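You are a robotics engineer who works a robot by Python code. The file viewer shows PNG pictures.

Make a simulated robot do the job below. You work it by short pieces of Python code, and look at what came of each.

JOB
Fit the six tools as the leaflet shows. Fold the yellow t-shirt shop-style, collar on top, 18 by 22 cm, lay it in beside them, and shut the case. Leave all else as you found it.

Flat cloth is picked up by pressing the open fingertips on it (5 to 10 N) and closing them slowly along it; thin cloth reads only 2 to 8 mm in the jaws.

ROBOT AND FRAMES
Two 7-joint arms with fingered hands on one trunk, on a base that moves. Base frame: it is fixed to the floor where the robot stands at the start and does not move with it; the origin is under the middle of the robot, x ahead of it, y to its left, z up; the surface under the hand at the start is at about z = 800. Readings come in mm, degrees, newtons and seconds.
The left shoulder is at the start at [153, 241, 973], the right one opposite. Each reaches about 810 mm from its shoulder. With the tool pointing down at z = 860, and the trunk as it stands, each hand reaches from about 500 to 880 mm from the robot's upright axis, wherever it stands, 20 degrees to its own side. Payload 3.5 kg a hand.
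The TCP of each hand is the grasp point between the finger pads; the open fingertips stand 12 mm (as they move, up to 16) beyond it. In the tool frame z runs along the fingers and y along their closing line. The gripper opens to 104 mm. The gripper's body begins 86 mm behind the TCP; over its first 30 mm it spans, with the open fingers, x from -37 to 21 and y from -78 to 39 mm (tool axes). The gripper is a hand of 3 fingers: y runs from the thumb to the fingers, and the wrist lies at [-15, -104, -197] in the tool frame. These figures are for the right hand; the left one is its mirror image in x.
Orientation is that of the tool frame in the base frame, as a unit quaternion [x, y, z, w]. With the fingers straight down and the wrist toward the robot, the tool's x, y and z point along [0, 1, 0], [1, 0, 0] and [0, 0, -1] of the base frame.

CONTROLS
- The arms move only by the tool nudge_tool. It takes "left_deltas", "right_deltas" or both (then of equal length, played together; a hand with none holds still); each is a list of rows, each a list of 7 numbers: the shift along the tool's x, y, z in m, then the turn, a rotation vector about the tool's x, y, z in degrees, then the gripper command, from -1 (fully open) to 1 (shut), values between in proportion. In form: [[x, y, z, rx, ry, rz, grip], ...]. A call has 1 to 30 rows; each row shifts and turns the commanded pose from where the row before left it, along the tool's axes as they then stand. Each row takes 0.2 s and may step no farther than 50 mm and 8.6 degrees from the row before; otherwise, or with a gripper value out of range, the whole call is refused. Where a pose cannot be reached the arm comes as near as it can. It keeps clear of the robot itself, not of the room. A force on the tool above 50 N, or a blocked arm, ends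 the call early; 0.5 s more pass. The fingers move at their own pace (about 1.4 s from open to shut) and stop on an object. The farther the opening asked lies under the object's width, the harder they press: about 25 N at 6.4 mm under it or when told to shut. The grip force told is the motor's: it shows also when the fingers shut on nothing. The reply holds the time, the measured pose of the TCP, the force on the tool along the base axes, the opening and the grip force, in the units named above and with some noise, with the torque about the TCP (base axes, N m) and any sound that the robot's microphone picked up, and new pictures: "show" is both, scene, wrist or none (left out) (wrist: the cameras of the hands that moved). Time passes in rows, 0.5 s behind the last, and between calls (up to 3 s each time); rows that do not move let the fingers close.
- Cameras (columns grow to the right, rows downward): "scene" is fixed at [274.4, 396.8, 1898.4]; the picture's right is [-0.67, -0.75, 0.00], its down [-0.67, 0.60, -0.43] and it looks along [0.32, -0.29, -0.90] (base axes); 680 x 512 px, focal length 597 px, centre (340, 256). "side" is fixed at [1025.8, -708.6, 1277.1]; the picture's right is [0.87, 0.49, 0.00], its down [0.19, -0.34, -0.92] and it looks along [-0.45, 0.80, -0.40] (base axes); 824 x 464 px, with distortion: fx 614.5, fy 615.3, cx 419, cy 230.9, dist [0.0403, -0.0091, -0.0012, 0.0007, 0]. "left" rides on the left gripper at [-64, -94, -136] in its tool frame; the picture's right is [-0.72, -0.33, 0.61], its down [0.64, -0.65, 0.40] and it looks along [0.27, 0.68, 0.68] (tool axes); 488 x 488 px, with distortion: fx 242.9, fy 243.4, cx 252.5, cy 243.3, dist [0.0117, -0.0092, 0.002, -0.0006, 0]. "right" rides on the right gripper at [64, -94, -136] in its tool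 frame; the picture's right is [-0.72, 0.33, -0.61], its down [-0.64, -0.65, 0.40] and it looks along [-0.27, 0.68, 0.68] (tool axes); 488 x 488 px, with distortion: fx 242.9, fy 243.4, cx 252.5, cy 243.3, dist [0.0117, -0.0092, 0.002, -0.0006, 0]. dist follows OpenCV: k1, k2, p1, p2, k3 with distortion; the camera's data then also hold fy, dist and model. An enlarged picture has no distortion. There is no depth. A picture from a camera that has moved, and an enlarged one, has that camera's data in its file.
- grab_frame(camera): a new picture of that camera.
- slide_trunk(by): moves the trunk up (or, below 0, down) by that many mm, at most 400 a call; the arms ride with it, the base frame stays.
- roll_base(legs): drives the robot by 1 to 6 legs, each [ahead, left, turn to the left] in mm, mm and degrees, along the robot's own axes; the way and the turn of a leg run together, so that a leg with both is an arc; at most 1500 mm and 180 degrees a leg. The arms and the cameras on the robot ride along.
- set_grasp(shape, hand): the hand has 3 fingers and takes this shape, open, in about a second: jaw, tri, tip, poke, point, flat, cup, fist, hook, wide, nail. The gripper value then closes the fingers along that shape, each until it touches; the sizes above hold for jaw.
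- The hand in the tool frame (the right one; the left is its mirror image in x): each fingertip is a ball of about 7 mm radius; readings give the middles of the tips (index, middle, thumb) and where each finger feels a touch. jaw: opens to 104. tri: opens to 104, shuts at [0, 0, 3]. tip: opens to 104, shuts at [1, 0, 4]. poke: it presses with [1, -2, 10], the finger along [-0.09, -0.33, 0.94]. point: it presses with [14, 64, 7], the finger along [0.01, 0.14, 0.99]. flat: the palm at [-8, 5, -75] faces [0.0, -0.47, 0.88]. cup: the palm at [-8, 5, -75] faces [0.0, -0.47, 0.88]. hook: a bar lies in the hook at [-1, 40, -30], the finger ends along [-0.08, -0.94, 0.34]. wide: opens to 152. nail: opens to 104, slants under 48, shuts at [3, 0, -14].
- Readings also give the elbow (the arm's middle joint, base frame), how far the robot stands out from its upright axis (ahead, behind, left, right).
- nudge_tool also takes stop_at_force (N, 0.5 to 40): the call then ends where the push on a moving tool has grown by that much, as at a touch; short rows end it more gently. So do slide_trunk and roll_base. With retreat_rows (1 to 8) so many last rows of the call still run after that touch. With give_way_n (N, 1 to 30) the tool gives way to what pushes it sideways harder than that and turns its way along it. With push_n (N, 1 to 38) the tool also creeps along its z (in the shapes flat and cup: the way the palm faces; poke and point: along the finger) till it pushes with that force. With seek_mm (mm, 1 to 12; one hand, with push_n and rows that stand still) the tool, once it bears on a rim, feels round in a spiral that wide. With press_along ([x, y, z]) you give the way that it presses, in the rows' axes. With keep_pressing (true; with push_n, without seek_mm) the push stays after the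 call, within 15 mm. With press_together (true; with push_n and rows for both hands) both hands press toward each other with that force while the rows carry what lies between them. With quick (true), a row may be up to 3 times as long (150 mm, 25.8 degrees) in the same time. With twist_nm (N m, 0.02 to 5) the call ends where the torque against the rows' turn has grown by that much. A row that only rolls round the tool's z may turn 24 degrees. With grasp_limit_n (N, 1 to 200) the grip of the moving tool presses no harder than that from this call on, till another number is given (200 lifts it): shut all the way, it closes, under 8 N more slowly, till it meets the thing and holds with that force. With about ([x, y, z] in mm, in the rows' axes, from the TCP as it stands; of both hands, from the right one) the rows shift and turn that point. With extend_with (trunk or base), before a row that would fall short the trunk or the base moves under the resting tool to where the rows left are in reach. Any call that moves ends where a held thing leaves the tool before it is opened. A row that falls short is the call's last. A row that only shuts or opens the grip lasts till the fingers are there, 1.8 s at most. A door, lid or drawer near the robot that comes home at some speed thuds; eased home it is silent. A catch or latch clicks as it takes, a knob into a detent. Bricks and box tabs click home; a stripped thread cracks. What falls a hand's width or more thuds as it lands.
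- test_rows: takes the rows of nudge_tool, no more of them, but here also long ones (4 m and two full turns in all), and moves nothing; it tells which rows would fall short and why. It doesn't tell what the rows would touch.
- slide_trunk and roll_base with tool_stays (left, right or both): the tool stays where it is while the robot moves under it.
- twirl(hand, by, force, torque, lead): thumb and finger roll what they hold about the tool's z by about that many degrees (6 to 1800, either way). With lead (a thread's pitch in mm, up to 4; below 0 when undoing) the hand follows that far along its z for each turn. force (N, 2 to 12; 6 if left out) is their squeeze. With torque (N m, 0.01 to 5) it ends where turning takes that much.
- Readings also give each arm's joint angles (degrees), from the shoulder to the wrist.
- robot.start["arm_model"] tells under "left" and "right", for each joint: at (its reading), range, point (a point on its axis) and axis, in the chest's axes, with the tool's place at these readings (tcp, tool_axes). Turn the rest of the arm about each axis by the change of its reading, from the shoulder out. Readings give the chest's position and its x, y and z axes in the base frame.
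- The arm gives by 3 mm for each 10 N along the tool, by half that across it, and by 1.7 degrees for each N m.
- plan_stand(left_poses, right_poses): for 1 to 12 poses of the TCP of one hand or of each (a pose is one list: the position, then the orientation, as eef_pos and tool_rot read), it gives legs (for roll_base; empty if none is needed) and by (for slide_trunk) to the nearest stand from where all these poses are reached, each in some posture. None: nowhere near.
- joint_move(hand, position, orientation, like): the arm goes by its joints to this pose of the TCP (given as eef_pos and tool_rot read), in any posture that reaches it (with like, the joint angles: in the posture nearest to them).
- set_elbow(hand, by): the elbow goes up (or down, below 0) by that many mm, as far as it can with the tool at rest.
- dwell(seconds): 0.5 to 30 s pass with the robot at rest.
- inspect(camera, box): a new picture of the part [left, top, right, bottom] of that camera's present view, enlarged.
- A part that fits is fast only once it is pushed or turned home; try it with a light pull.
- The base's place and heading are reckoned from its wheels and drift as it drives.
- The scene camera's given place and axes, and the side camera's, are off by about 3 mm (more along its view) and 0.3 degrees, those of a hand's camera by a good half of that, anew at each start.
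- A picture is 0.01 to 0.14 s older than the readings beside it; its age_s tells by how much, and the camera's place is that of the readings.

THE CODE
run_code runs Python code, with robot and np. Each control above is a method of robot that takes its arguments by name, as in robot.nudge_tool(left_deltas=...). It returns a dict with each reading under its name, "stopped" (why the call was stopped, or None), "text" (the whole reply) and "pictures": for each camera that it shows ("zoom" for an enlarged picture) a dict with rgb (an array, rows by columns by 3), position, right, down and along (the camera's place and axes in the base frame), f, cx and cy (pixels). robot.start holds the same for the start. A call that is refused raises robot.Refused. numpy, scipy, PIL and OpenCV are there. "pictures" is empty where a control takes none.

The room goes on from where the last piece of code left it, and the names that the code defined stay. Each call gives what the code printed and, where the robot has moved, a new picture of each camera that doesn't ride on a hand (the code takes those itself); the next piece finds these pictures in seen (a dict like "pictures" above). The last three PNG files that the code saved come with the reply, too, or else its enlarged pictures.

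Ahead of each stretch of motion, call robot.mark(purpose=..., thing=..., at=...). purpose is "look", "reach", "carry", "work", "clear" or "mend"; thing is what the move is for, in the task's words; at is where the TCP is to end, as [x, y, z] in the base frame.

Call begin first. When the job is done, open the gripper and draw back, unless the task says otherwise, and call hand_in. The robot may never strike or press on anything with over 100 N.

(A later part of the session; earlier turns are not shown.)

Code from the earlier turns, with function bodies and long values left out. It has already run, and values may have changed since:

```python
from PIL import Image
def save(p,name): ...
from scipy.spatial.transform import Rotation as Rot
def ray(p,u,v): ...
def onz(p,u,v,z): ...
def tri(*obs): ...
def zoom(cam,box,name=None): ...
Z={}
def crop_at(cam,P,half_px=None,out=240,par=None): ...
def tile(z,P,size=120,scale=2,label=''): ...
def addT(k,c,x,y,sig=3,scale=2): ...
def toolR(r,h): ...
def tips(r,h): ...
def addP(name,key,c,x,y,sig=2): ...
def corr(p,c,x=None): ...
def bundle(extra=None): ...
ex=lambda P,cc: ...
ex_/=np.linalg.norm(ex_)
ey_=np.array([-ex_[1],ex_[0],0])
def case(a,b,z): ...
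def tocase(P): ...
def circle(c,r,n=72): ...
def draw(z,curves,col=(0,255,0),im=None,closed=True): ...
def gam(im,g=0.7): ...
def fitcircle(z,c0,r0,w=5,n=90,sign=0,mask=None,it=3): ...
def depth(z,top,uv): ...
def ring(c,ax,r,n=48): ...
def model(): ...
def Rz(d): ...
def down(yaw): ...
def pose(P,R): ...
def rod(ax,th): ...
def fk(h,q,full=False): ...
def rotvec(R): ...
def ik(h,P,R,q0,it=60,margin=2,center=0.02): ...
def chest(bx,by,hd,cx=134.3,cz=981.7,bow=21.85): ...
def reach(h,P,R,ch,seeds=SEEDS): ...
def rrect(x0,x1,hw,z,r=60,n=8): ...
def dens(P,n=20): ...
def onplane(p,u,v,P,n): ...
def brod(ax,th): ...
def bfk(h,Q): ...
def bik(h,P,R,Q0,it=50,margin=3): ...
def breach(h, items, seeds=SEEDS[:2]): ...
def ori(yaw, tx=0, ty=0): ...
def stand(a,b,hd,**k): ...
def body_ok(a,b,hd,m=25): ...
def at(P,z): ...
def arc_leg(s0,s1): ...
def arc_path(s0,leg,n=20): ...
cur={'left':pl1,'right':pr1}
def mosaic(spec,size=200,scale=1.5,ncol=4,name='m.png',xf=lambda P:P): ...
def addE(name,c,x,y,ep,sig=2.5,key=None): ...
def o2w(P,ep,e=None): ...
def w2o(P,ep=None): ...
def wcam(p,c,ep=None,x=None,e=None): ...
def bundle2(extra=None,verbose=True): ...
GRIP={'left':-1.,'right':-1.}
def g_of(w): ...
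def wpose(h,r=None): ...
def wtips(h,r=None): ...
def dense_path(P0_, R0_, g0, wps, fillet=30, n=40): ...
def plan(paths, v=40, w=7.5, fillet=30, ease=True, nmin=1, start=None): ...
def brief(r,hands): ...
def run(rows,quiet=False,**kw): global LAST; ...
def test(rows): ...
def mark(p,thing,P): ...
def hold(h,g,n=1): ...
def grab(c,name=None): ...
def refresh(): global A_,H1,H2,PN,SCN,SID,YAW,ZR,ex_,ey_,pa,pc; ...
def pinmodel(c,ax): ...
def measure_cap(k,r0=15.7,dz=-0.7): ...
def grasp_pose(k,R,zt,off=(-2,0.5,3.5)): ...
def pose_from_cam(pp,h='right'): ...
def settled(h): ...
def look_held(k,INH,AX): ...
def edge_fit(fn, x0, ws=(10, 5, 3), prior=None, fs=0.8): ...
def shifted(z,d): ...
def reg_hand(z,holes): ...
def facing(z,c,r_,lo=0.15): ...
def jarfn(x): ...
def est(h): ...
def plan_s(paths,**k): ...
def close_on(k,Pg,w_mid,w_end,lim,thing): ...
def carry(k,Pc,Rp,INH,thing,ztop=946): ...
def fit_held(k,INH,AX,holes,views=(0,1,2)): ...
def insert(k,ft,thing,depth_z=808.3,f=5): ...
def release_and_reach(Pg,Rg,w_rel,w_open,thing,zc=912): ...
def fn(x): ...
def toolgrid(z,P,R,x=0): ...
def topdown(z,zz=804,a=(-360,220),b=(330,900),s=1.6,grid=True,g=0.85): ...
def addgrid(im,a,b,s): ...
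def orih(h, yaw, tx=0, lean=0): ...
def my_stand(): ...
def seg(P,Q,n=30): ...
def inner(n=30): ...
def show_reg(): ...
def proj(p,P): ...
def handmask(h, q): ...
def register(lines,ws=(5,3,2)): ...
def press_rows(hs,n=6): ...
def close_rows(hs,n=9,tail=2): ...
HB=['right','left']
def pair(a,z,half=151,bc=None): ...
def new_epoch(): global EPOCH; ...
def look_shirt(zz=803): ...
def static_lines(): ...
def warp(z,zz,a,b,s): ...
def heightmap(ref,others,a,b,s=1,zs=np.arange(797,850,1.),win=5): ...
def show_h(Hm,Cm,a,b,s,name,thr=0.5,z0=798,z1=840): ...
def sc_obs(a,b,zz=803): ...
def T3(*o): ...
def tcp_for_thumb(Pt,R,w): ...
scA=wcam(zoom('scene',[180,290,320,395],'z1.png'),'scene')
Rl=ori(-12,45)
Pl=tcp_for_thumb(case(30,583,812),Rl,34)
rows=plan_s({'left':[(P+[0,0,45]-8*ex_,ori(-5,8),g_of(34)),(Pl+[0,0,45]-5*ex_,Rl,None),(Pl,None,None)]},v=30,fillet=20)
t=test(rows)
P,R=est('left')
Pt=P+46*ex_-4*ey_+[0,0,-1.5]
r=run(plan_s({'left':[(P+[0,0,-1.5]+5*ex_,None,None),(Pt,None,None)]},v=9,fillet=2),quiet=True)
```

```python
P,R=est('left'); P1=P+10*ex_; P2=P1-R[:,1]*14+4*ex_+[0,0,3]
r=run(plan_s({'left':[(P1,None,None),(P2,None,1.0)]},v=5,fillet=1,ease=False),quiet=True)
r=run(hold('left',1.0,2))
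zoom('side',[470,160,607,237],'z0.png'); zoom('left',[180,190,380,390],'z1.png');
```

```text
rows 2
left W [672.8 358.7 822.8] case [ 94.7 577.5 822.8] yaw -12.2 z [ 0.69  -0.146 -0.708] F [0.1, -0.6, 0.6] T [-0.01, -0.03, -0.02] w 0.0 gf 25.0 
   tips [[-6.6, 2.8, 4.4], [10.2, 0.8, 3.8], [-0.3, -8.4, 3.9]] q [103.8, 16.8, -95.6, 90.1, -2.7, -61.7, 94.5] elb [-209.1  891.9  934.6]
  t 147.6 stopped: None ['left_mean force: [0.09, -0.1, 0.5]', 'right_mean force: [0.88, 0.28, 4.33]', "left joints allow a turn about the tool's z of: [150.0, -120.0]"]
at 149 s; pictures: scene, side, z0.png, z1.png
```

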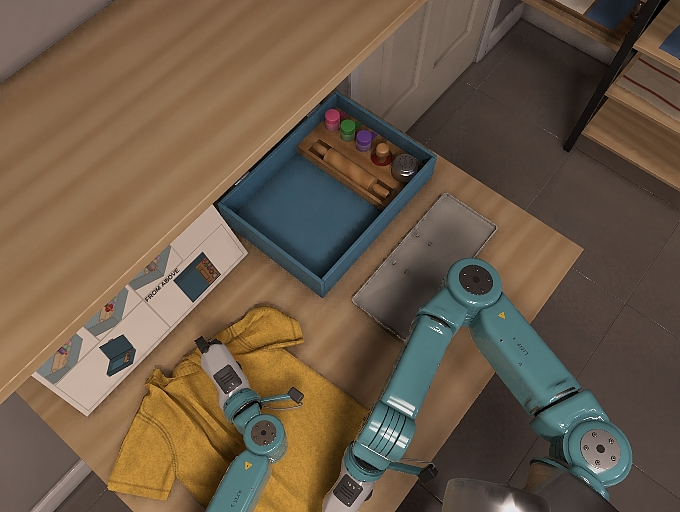

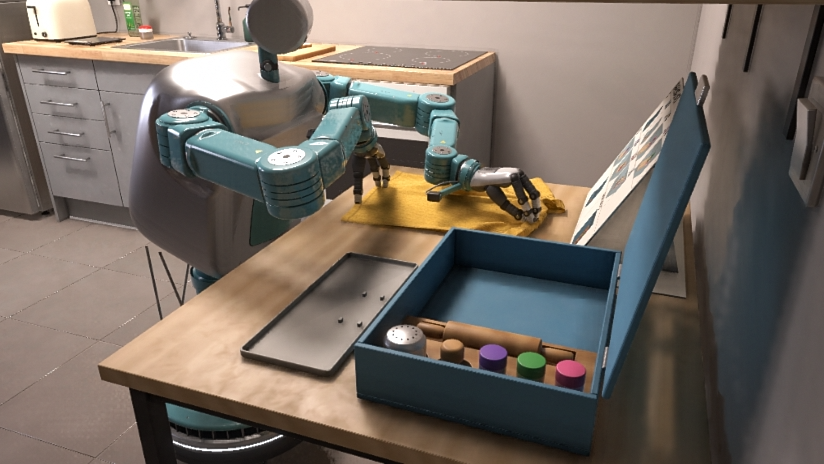

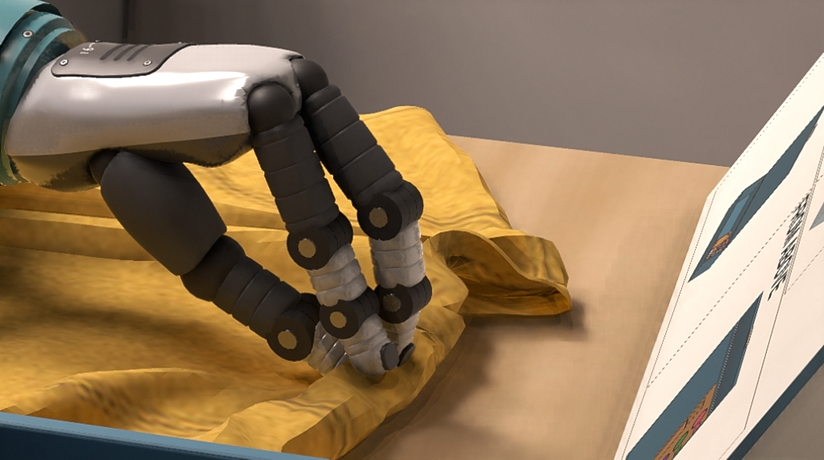

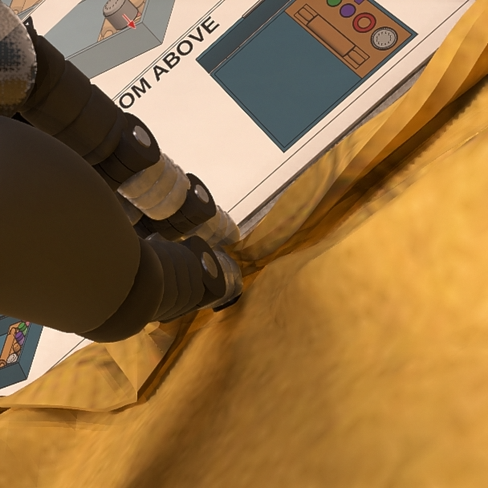

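```python
P,R=est('left')
r=run(plan_s({'left':[(P+12*ex_-10*ey_+[0,0,22],None,None)]},v=10))
zoom('side',[470,160,607,237],'z0.png'); zoom('left',[180,190,380,390],'z1.png');
```

```text
rows 4
left W [686.7 350.3 844.9] case [107.1 567.1 844.9] yaw -12.2 z [ 0.69  -0.146 -0.708] F [0.4, 0.5, 0.1] T [-0.03, -0.03, 0.01] w 0.0 gf 25.1 
   tips [[-6.4, 1.0, 4.0], [9.7, 1.3, 4.0], [-0.3, -8.4, 3.9]] q [106.7, 14.4, -95.1, 86.5, 1.0, -60.2, 92.9] elb [-209.   882.   943.2]
  t 152.5 stopped: None ["left joints allow a turn about the tool's z of: [130.0, -100.0]"]
at 154 s; pictures: scene, side, z0.png, z1.png
```

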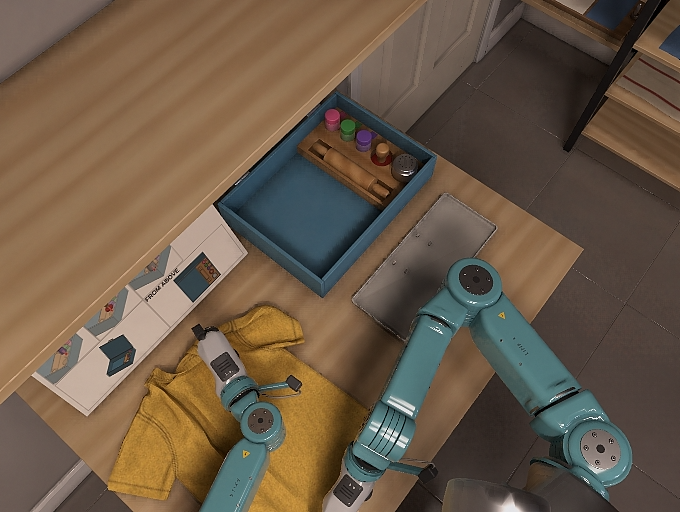

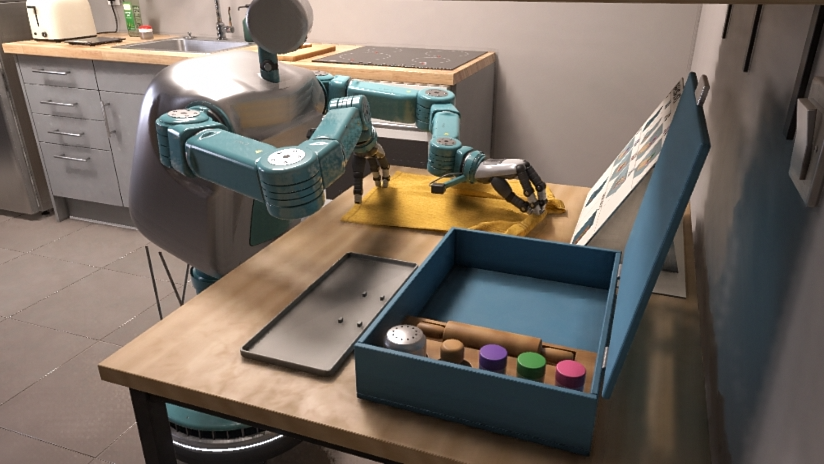

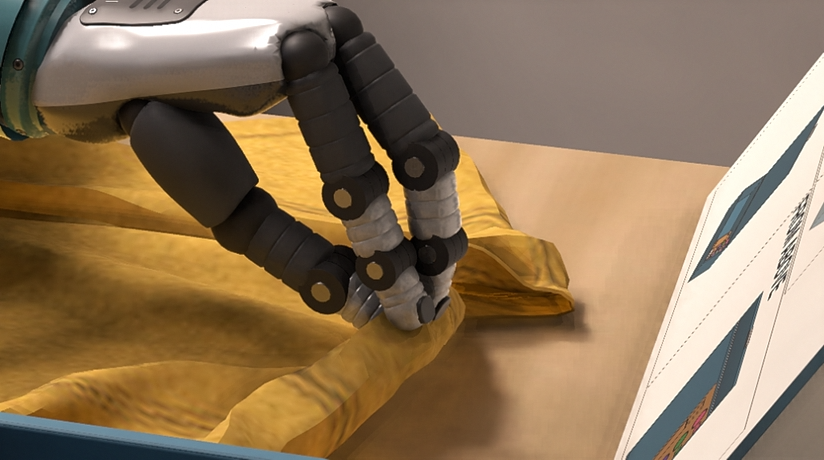

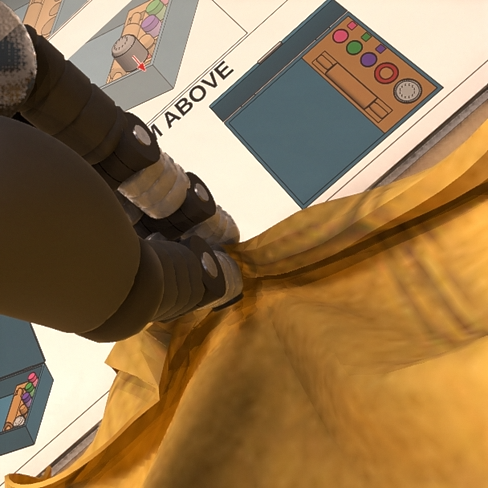

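```python
W2=case(133,535,832)
mark('mend','yellow t-shirt shoulder',W2)
rows=plan_s({'left':[(case(120,550,850),ori(-16,32),None),(W2,ori(-20,15),None)]},v=9,fillet=10); t=test(rows); assert 'every row' in t['text']
r=run(rows)
zoom('side',[470,160,607,237],'z0.png'); zoom('left',[130,140,430,440],'z1.png')
Z['sc']=wcam(zoom('scene',[95,272,415,512]),'scene'); Image.fromarray(topdown(Z['sc'],803)).save('z2.png')
```

```text
test 7 rows: every row is in reach
left fingertips at the last pose, as now bent (base frame): [[703.0, 320.0, 828.0], [705.0, 335.0, 828.0], [693.0, 328.0, 826.0]]
rows 7
left W [716.5 323.9 832.2] case [132.5 536.4 832.2] yaw -20.0 z [ 0.237 -0.095 -0.967] F [-1.2, 1.2, -0.1] T [0.05, -0.02, -0.01] w 0.0 gf 25.3 
   tips [[-6.4, 1.0, 4.0], [8.7, 2.2, 4.2], [1.0, -8.0, 4.1]] q [114.7, -1.7, -91.2, 47.8, 61.5, -47.6, 42.1] elb [-202.6  795.3  992.8]
  t 156.4 stopped: None ["left joints allow a turn about the tool's z of: [20.0, -40.0]"]
at 158 s; pictures: scene, side, z0.png, z1.png, z2.png
```

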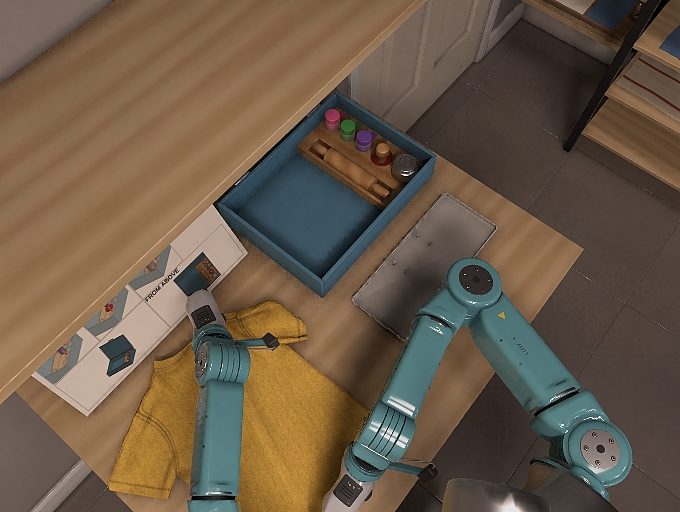

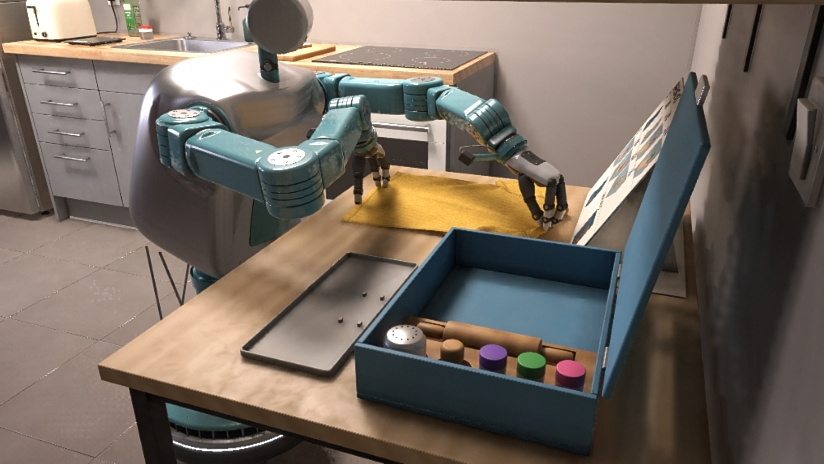

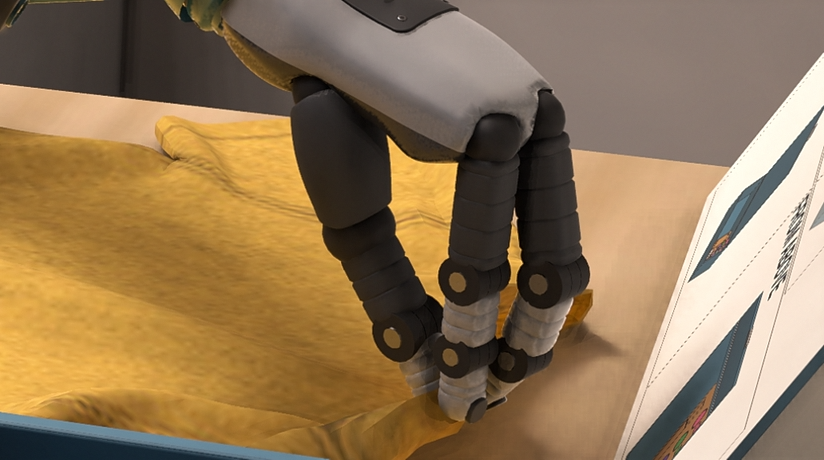

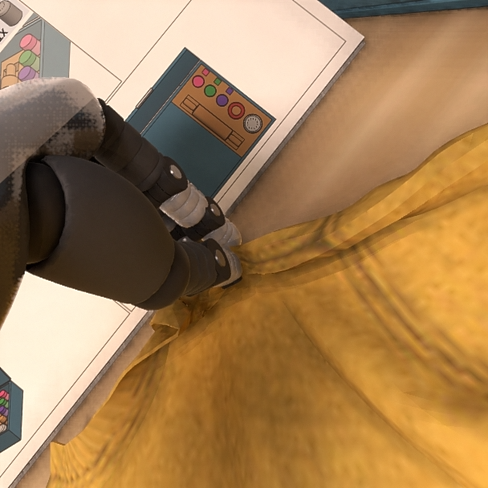

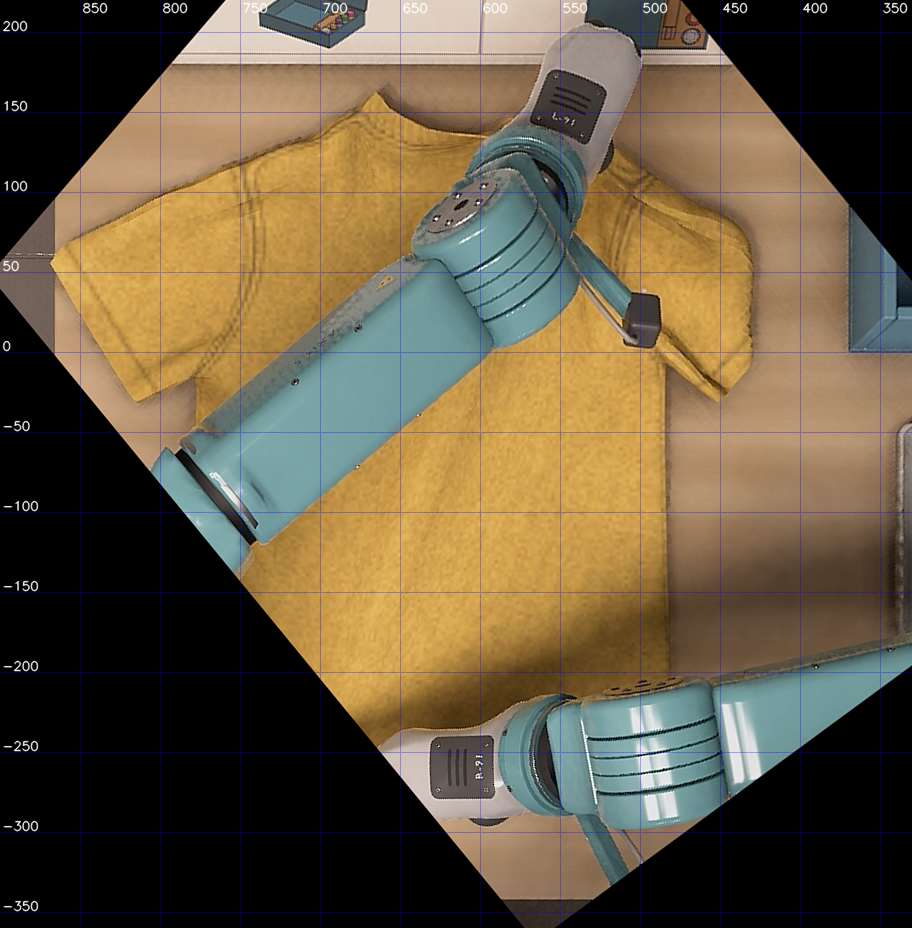

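```python
W2=case(130,519,821)
r=run(plan_s({'left':[(W2,ori(-22,8),None)]},v=9),quiet=True)
run(hold('left',g_of(26)),quiet=True)
Pl,Rl=est('left'); Pr,Rr_=est('right')
Hl=case(20,800,900); Hr=case(-255,700,880)
mark('reach','yellow t-shirt left sleeve',Hl)
rows=plan({'left':[(Pl+[0,0,55],None,None),(Hl,orih('left',-80,0,8),g_of(40))],'right':[(Pr+[0,0,40],None,None),(Hr,ori(90),g_of(40))]},v=35,fillet=25,start={'left':(Pl,Rl),'right':(Pr-[0,0,1.5],ori(89.8))}); t=test(rows); assert 'every row' in t['text']
r=run(rows)
look_shirt(); zoom('side',[320,140,600,270],'z0.png');
```

```text
test 12 rows: every row is in reach
left fingertips at the last pose, as now bent (base frame): [[550.0, 549.0, 893.0], [565.0, 555.0, 896.0], [542.0, 590.0, 895.0]]
right fingertips at the last pose, as now bent (base frame): [[276.0, 483.0, 877.0], [292.0, 487.0, 876.0], [301.0, 367.0, 878.0]]
rows 12
left W [566.7 566.7 900.5] case [ 21.8 799.3 900.5] yaw -80.3 z [ 0.138  0.022 -0.99 ] F [-0.8, 0.0, 0.3] T [-0.04, -0.04, -0.04] w 40.1 gf 0.1 
   tips [[-5.8, 27.5, 3.9], [11.7, 27.3, 3.5], [-0.1, -27.9, 3.3]] q [115.6, 38.4, -71.2, 66.9, 108.7, -81.3, -52.2] elb [-253.7  999.4 1001. ]
right W [307.6 425.9 878.9] case [-255.8  700.1  878.9] yaw 89.8 z [-0.002  0.004 -1.   ] F [-1.1, -0.3, -0.7] T [-0.03, 0.0, -0.01] w 38.0 gf 0.0 
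   tips [[6.1, 25.1, 3.7], [-10.9, 27.1, 3.7], [0.0, -27.0, 2.8]] q [117.2, 10.6, -75.2, 111.9, 92.4, -66.2, 14.1] elb [-208.4  324.8 1009.6]
  t 167.1 stopped: None ["left joints allow a turn about the tool's z of: [40.0, -200.0]", "right joints allow a turn about the tool's z of: [140.0, -120.0]"]
at 167 s; pictures: scene, side, l.png, z2.png, z0.png
```

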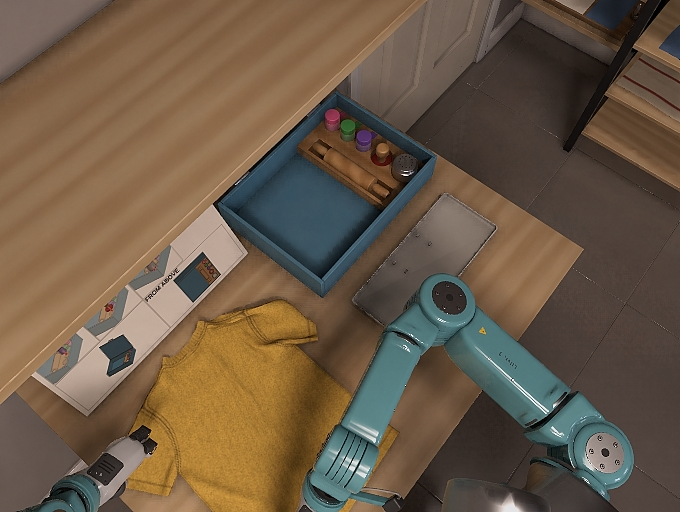

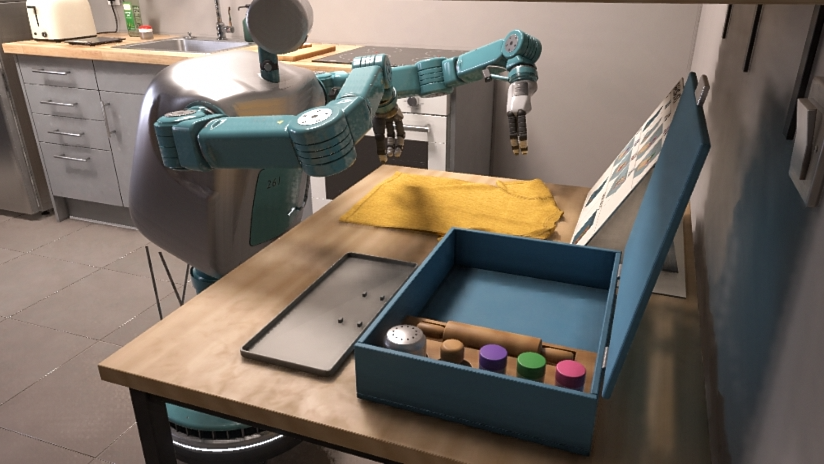

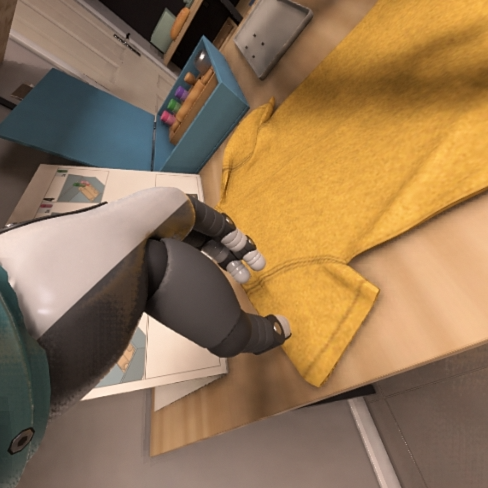

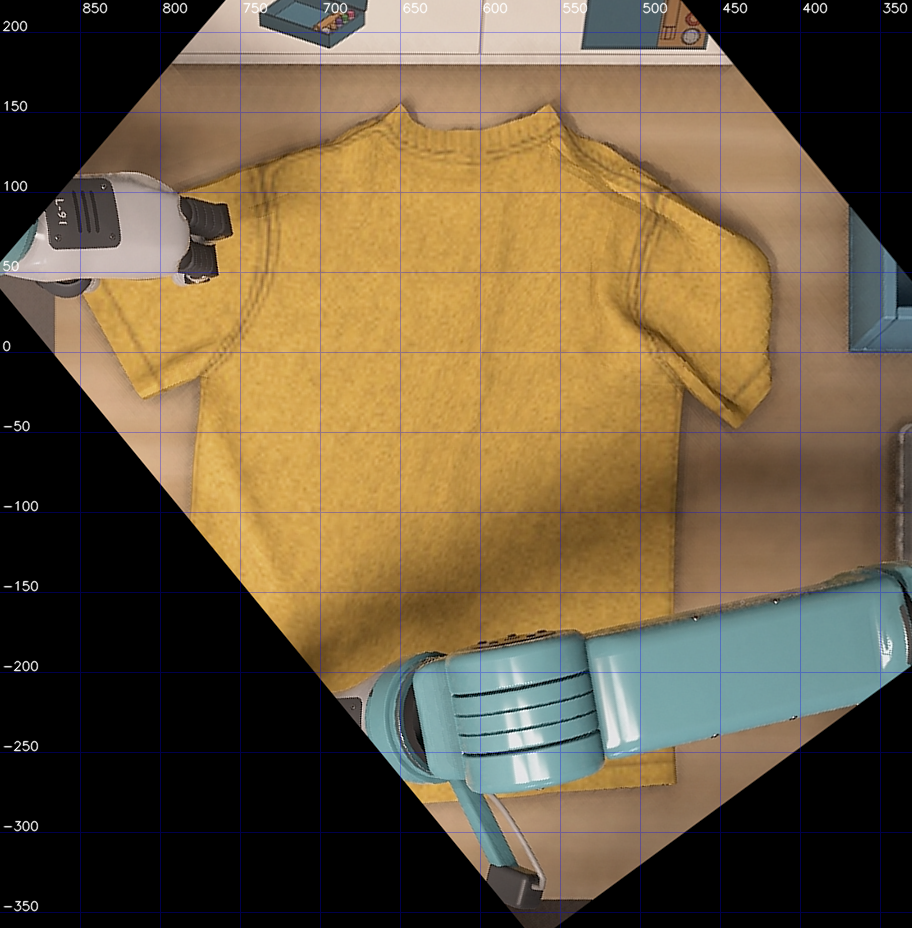

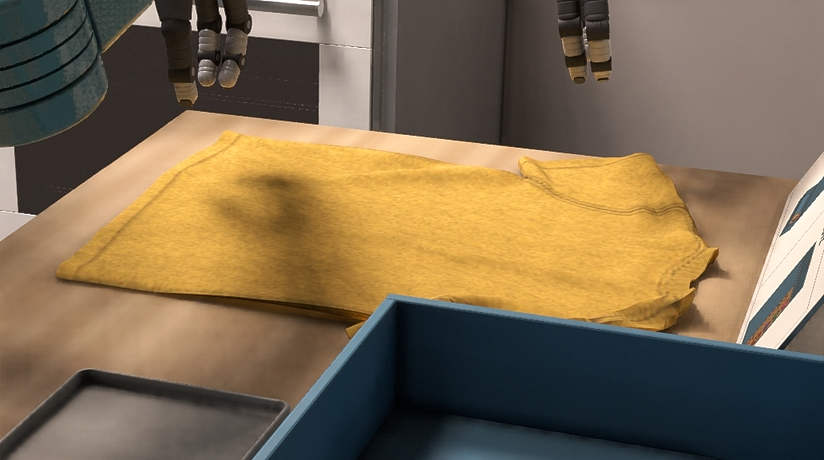

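```python
Z['d']=wcam(zoom('side',[320,140,600,270]),'side')
ims=[topdown(q,803,s=1.1) for q in (Z['d'],wcam(cur['right'],'right'),wcam(cur['left'],'left'),Z['sc'])]
Image.fromarray(np.vstack([np.hstack(ims[:2]),np.hstack(ims[2:])])).save('z0.png'); save(cur['right'],'z1.png')
```

```text
at 167 s; pictures: z0.png, z1.png
```

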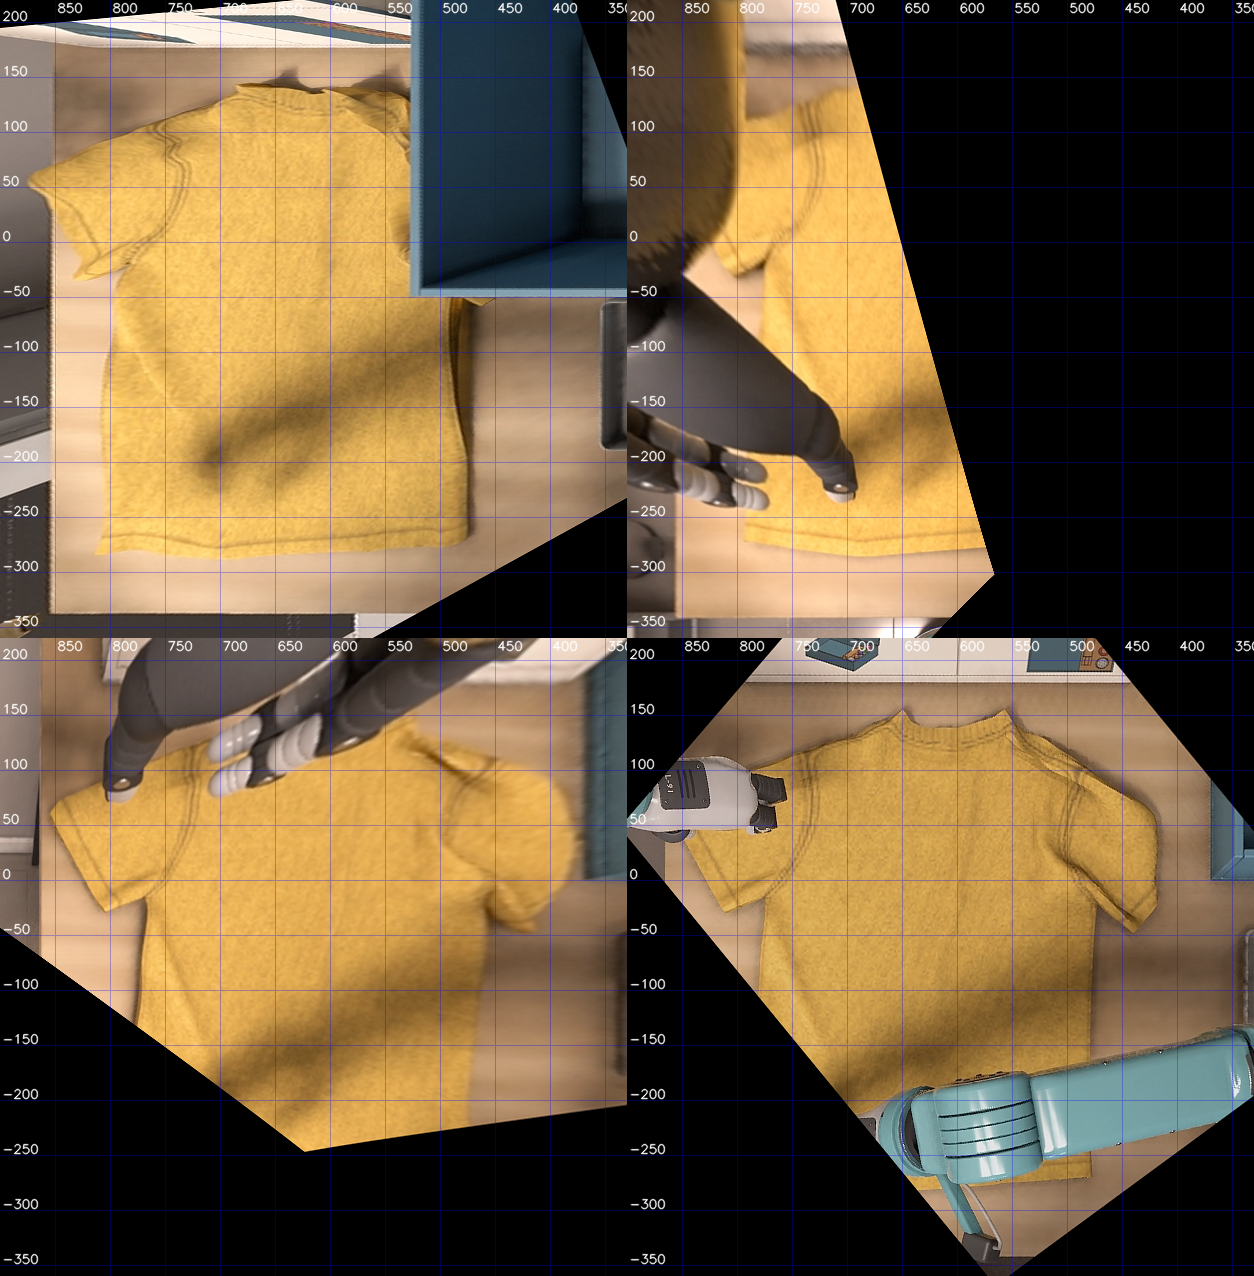

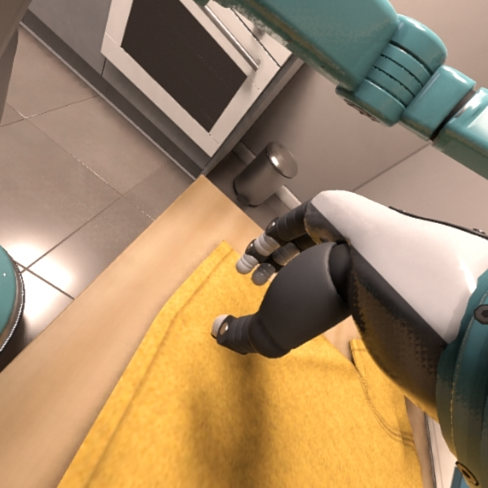

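```python
AXA=np.radians(-4.2); AX0=np.array([150,604.])
def sh(l,s,z):
    # l: along the shirt's axis from the collar (0) toward the hem (negative); s: to the left of it
    p=AX0+l*np.array([np.cos(AXA),np.sin(AXA)])+s*np.array([-np.sin(AXA),np.cos(AXA)]); return case(p[0],p[1],z)
def tosh(P):
    d=tocase(P)[:2]-AX0; return np.array([d@[np.cos(AXA),np.sin(AXA)],d@[-np.sin(AXA),np.cos(AXA)],P[2]]).round(1)
for n,p in dict(hemL=(-273,793),hemR=(-269,478),pitL=(-14,773),cuff_top=(60,853),cuff_bot=(-28,810),tipL=(155,650),tipR=(155,557),pitR=(-25,474)).items(): print(n,tosh(case(*p,803)))
def arc_wps(l,s0,s1,h,R0_,R1_,z0=815,z1=820,n=8,l1=None):
    out=[]; l1=l if l1 is None else l1
    for t in np.linspace(0,1,n+1)[1:]:
        th=np.pi*t; s=(s0+s1)/2+(s0-s1)/2*np.cos(th); z=z0+(z1-z0)*t+h*np.sin(th)
        out.append((sh(l+(l1-l)*t,s,z),R0_@Rot.from_rotvec(rotvec(R0_.T@R1_)*t).as_matrix(),None))
    return out
RL0=orih('left',-84,0,10); RL1=orih('left',-74,8,16); RR0=ori(86); RR1=ori(86,20)
SL=sh(-122,192+23,826); SR=sh(-412,133+17,826); print(tocase(SL),tocase(SR))
paths={'left':[(SL,RL0,g_of(32))]+arc_wps(-122,199,-3,86,RL0,RL1),'right':[(SR,RR0,g_of(20))]+arc_wps(-412,140,52,38,RR0,RR1)}
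rows=plan_s(paths,v=30,fillet=10); t=test(rows)
```

```text
hemL [-435.7  157.5  803. ]
hemR [-408.6 -156.3  803. ]
pitL [-175.9  156.5  803. ]
cuff_top [-108.   241.7  803. ]
cuff_bot [-192.6  192.4  803. ]
tipL [  1.6  46.2 803. ]
tipR [  8.4 -46.5 803. ]
pitR [-165.  -142.5  803. ]
[ 44.1 827.4 826. ] [-249.9  783.8  826. ]
test 15 rows: every row is in reach
left fingertips at the last pose, as now bent (base frame): [[594.0, 357.0, 816.0], [608.0, 365.0, 821.0], [575.0, 409.0, 811.0]]
right fingertips at the last pose, as now bent (base frame): [[284.0, 438.0, 825.0], [301.0, 440.0, 826.0], [295.0, 388.0, 808.0]]
at 167 s; pictures: scene, side
```

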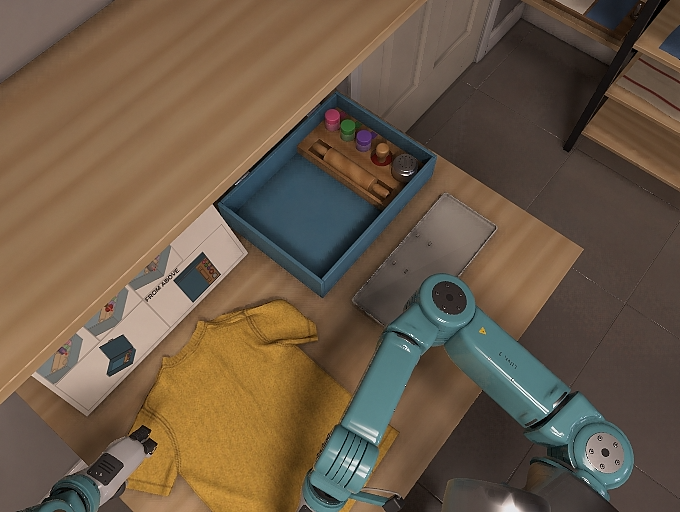

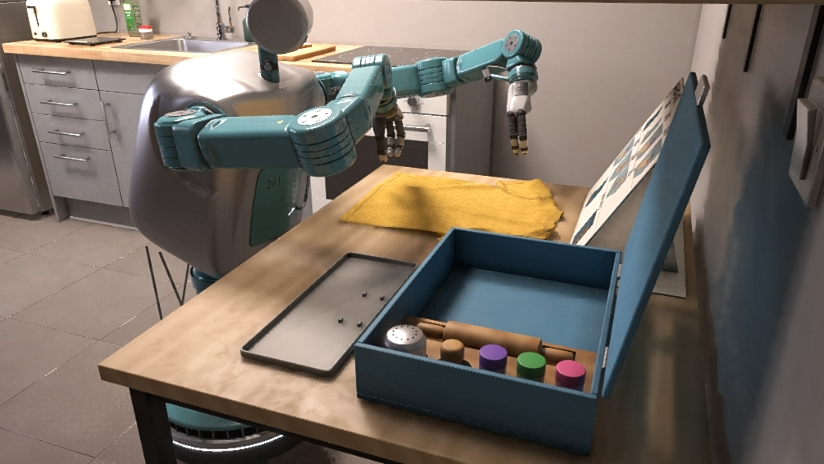

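```python
SL=at(SL,821); SR=at(SR,821)
rows=plan_s({'left':[(at(SL,860),RL0,g_of(32)),(SL,None,None)],'right':[(at(SR,855),RR0,g_of(22)),(SR,None,None)]},v=25,fillet=15); t=test(rows); assert 'every row' in t['text']
mark('reach','yellow t-shirt left side',SL)
r=run(rows,quiet=True)
r=run(press_rows(HB,6),push_n=7)
def close_shift(shift,n=7,tail=2):
    # shift: {hand: mm along tool y over the closing}
    return {h+'_deltas':[[0,float(d)/n/1000,0,0,0,0,float(g)] for g in np.linspace(GRIP[h],1,n+1)[1:]]+[[0,0,0,0,0,0,1.]]*tail for h,d in shift.items()}
r=run(close_shift({'left':15,'right':-10}),push_n=7)
for h in HB: print(h,tosh(est(h)[0]))
zoom('right',[140,190,340,390],'z0.png');zoom('left',[150,190,350,390],'z1.png')
Z['sc']=wcam(zoom('scene',[95,272,415,512]),'scene'); Image.fromarray(topdown(Z['sc'],803)).save('z2.png')
```

```text
test 7 rows: every row is in reach
left fingertips at the last pose, as now bent (base frame): [[568.0, 574.0, 814.0], [584.0, 578.0, 817.0], [559.0, 628.0, 816.0]]
right fingertips at the last pose, as now bent (base frame): [[275.0, 535.0, 817.0], [291.0, 538.0, 817.0], [286.0, 483.0, 818.0]]
rows 6
right W [299.3 509.  813.3] case [-251.3  783.4  813.3] yaw 86.5 z [ 0.004 -0.002 -1.   ] F [1.3, 0.0, 8.5] T [-0.22, -0.03, 0.01] w 21.0 gf 0.1 
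   tips [[6.3, 17.6, 3.7], [-11.1, 18.2, 4.1], [-0.6, -18.6, 2.7]] q [117.4, -3.7, -88.3, 98.8, 84.1, -55.2, 19.5] elb [-210.   400.4 1006.3]
left W [585.4 596.8 815.3] case [ 45.  826.3 815.3] yaw -83.8 z [ 0.176  0.011 -0.984] F [-0.9, -0.8, 6.9] T [-0.19, 0.02, -0.02] w 32.3 gf 0.1 
   tips [[-5.6, 22.5, 4.5], [11.6, 22.8, 3.8], [0.8, -23.9, 2.7]] q [106.0, 38.1, -70.1, 60.2, 107.5, -76.8, -67.3] elb [-250.8  999.3  959.3]
  t 170.8 stopped: None ['left_mean force: [-0.76, -0.34, 4.34]', 'right_mean force: [0.47, -0.27, 4.08]', "left joints allow a turn about the tool's z of: [30.0, -210.0]", "right joints allow a turn about the tool's z of: [80.0, -70.0]"]
rows 9
left W [589.2 581.6 814.7] case [ 46.4 810.6 814.7] yaw -83.9 z [ 0.178  0.015 -0.984] F [-2.2, -0.5, 7.7] T [-0.02, 0.05, -0.04] w 3.6 gf 24.9 
   tips [[-4.9, 6.8, 4.4], [10.5, 3.1, 0.9], [1.5, -5.1, -0.2]] q [106.0, 36.6, -70.2, 60.7, 106.4, -76.0, -65.6] elb [-246.6  994.1  956.1]
right W [299.6 499.4 809.9] case [-252.4  773.9  809.9] yaw 86.6 z [ 0.005  0.006 -1.   ] F [-1.4, -0.2, 9.0] T [0.08, -0.06, 0.01] w 2.5 gf 25.3 
   tips [[6.3, -3.1, -0.1], [-11.4, 8.5, 3.9], [-1.4, 3.9, -2.8]] q [117.0, -1.8, -88.5, 101.3, 83.2, -54.8, 20.3] elb [-208.6  388.9 1001.9]
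  t 173.2 stopped: None ['left_mean force: [0.7, 0.34, 8.54]', 'right_mean force: [-1.32, 0.21, 7.63]', 'right_touch: [-, [-7.9, 5.8, 10.0], -]', "left joints allow a turn about the tool's z of: [30.0, -210.0]", "right joints allow a turn about the tool's z of: [80.0, -70.0]"]
right [-413.6  140.3  810.3]
left [-118.6  198.6  814.7]
at 176 s; pictures: scene, side, z0.png, z1.png, z2.png
```

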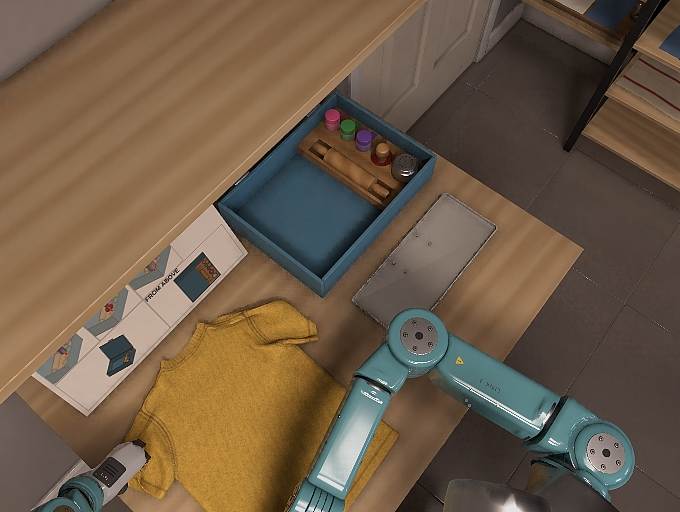

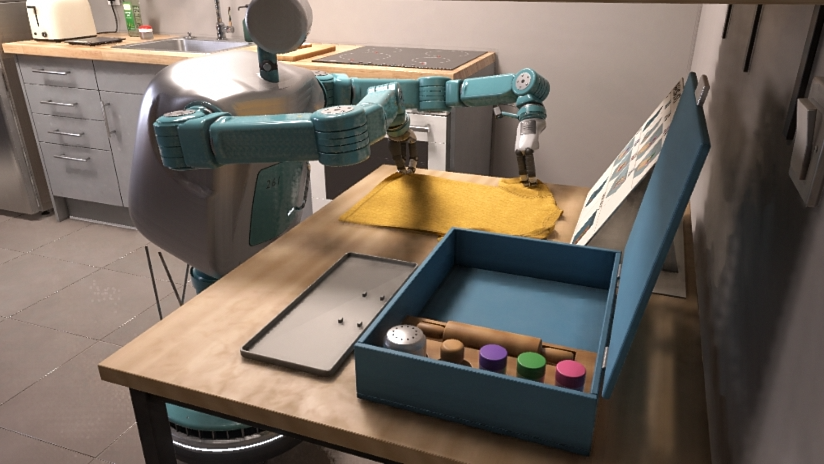

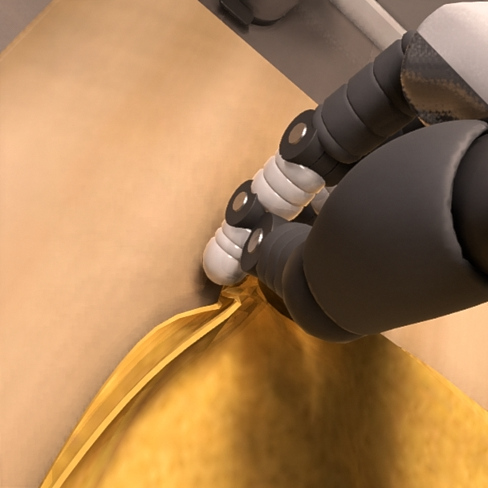

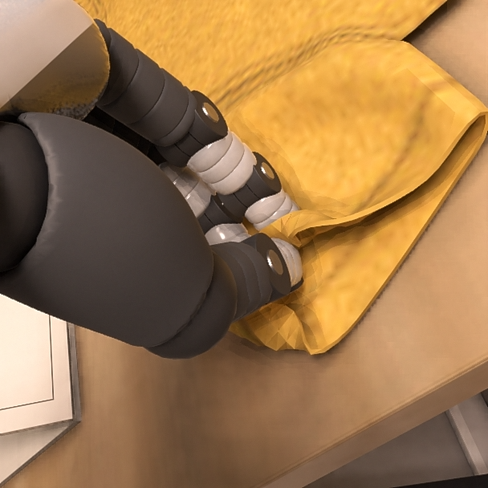

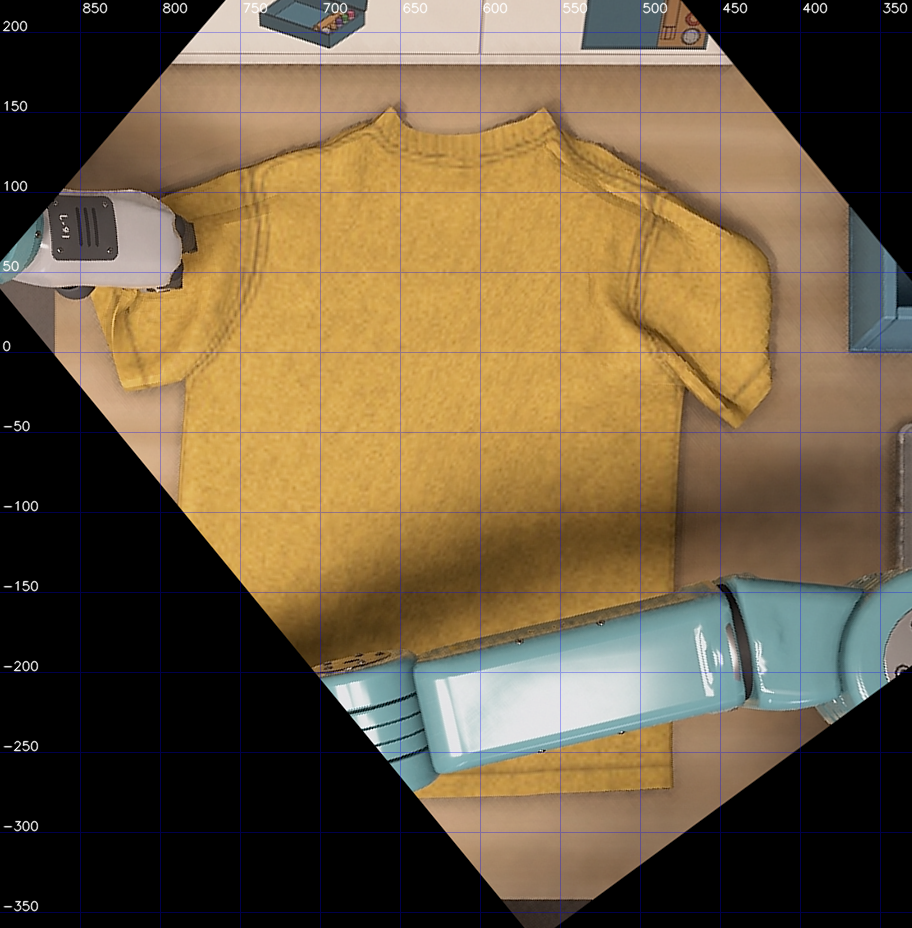

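```python
AX0=np.array([150,608.]); AXA=np.radians(-3.8)
RL1=orih('left',-74,-8,17); RR1=ori(86,20)
WL=arc_wps(-119,195,-12,90,RL0,RL1,z0=815,z1=822); WR=arc_wps(-413,139,48,40,RR0,RR1,z0=813,z1=820)
stt={'left':(est('left')[0]-[0,0,2.5],RL0),'right':(est('right')[0]-[0,0,3],RR0)}
t=test(plan({'left':WL,'right':WR},v=30,fillet=10,start=stt)); assert 'every row' in t['text']
mark('work','yellow t-shirt left side',WL[-1][0])
r=run(plan({'left':WL[:4],'right':WR[:4]},v=18,fillet=10,start=stt))
for h in HB: print(h,tosh(est(h)[0]))
grab('right','z0.png');zoom('side',[320,120,600,270],'z1.png')
Z['sc']=wcam(zoom('scene',[95,272,415,512]),'scene'); Image.fromarray(topdown(Z['sc'],803)).save('z2.png')
```

```text
test 12 rows: every row is in reach
left fingertips at the last pose, as now bent (base frame): [[589.0, 373.0, 812.0], [602.0, 382.0, 820.0], [590.0, 385.0, 818.0]]
right fingertips at the last pose, as now bent (base frame): [[288.0, 402.0, 819.0], [303.0, 416.0, 819.0], [294.0, 414.0, 824.0]]
rows 10
left W [588.7 579.3 836. ] case [ 45.5 808.5 836. ] yaw -82.9 z [ 0.18   0.04  -0.983] F [0.2, 0.4, 0.3] T [0.01, 0.02, 0.03] w 2.6 gf 25.0 
   tips [[-6.5, 7.1, 3.9], [10.5, 3.1, 0.9], [1.3, -4.4, 0.6]] q [108.2, 36.4, -69.5, 62.9, 104.3, -77.5, -61.3] elb [-245.7  990.4  968.8]
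right W [301.2 497.7 822.9] case [-251.1  771.9  822.9] yaw 86.4 z [ 0.007  0.029 -1.   ] F [0.0, -0.1, -0.4] T [-0.01, 0.01, 0.02] w 0.3 gf 25.5 
   tips [[4.2, -7.2, -2.6], [-12.1, 4.8, 1.3], [-2.3, 5.4, -2.3]] q [117.4, -0.2, -86.9, 103.3, 82.7, -55.0, 21.3] elb [-207.1  383.1 1004.3]
  t 178.0 stopped: stopped in row 4 (right hand): the held thing left the tool; the commanded pose is now the measured one ["left joints allow a turn about the tool's z of: [30.0, -210.0]", "right joints allow a turn about the tool's z of: [90.0, -80.0]", 'stopped in row 4 (right hand): the held thing left the tool; the commanded pose is now the measured one']
right [-411.1  136.   822.7]
left [-118.3  192.1  836.5]
at 178 s; pictures: scene, side, z0.png, z1.png, z2.png
```

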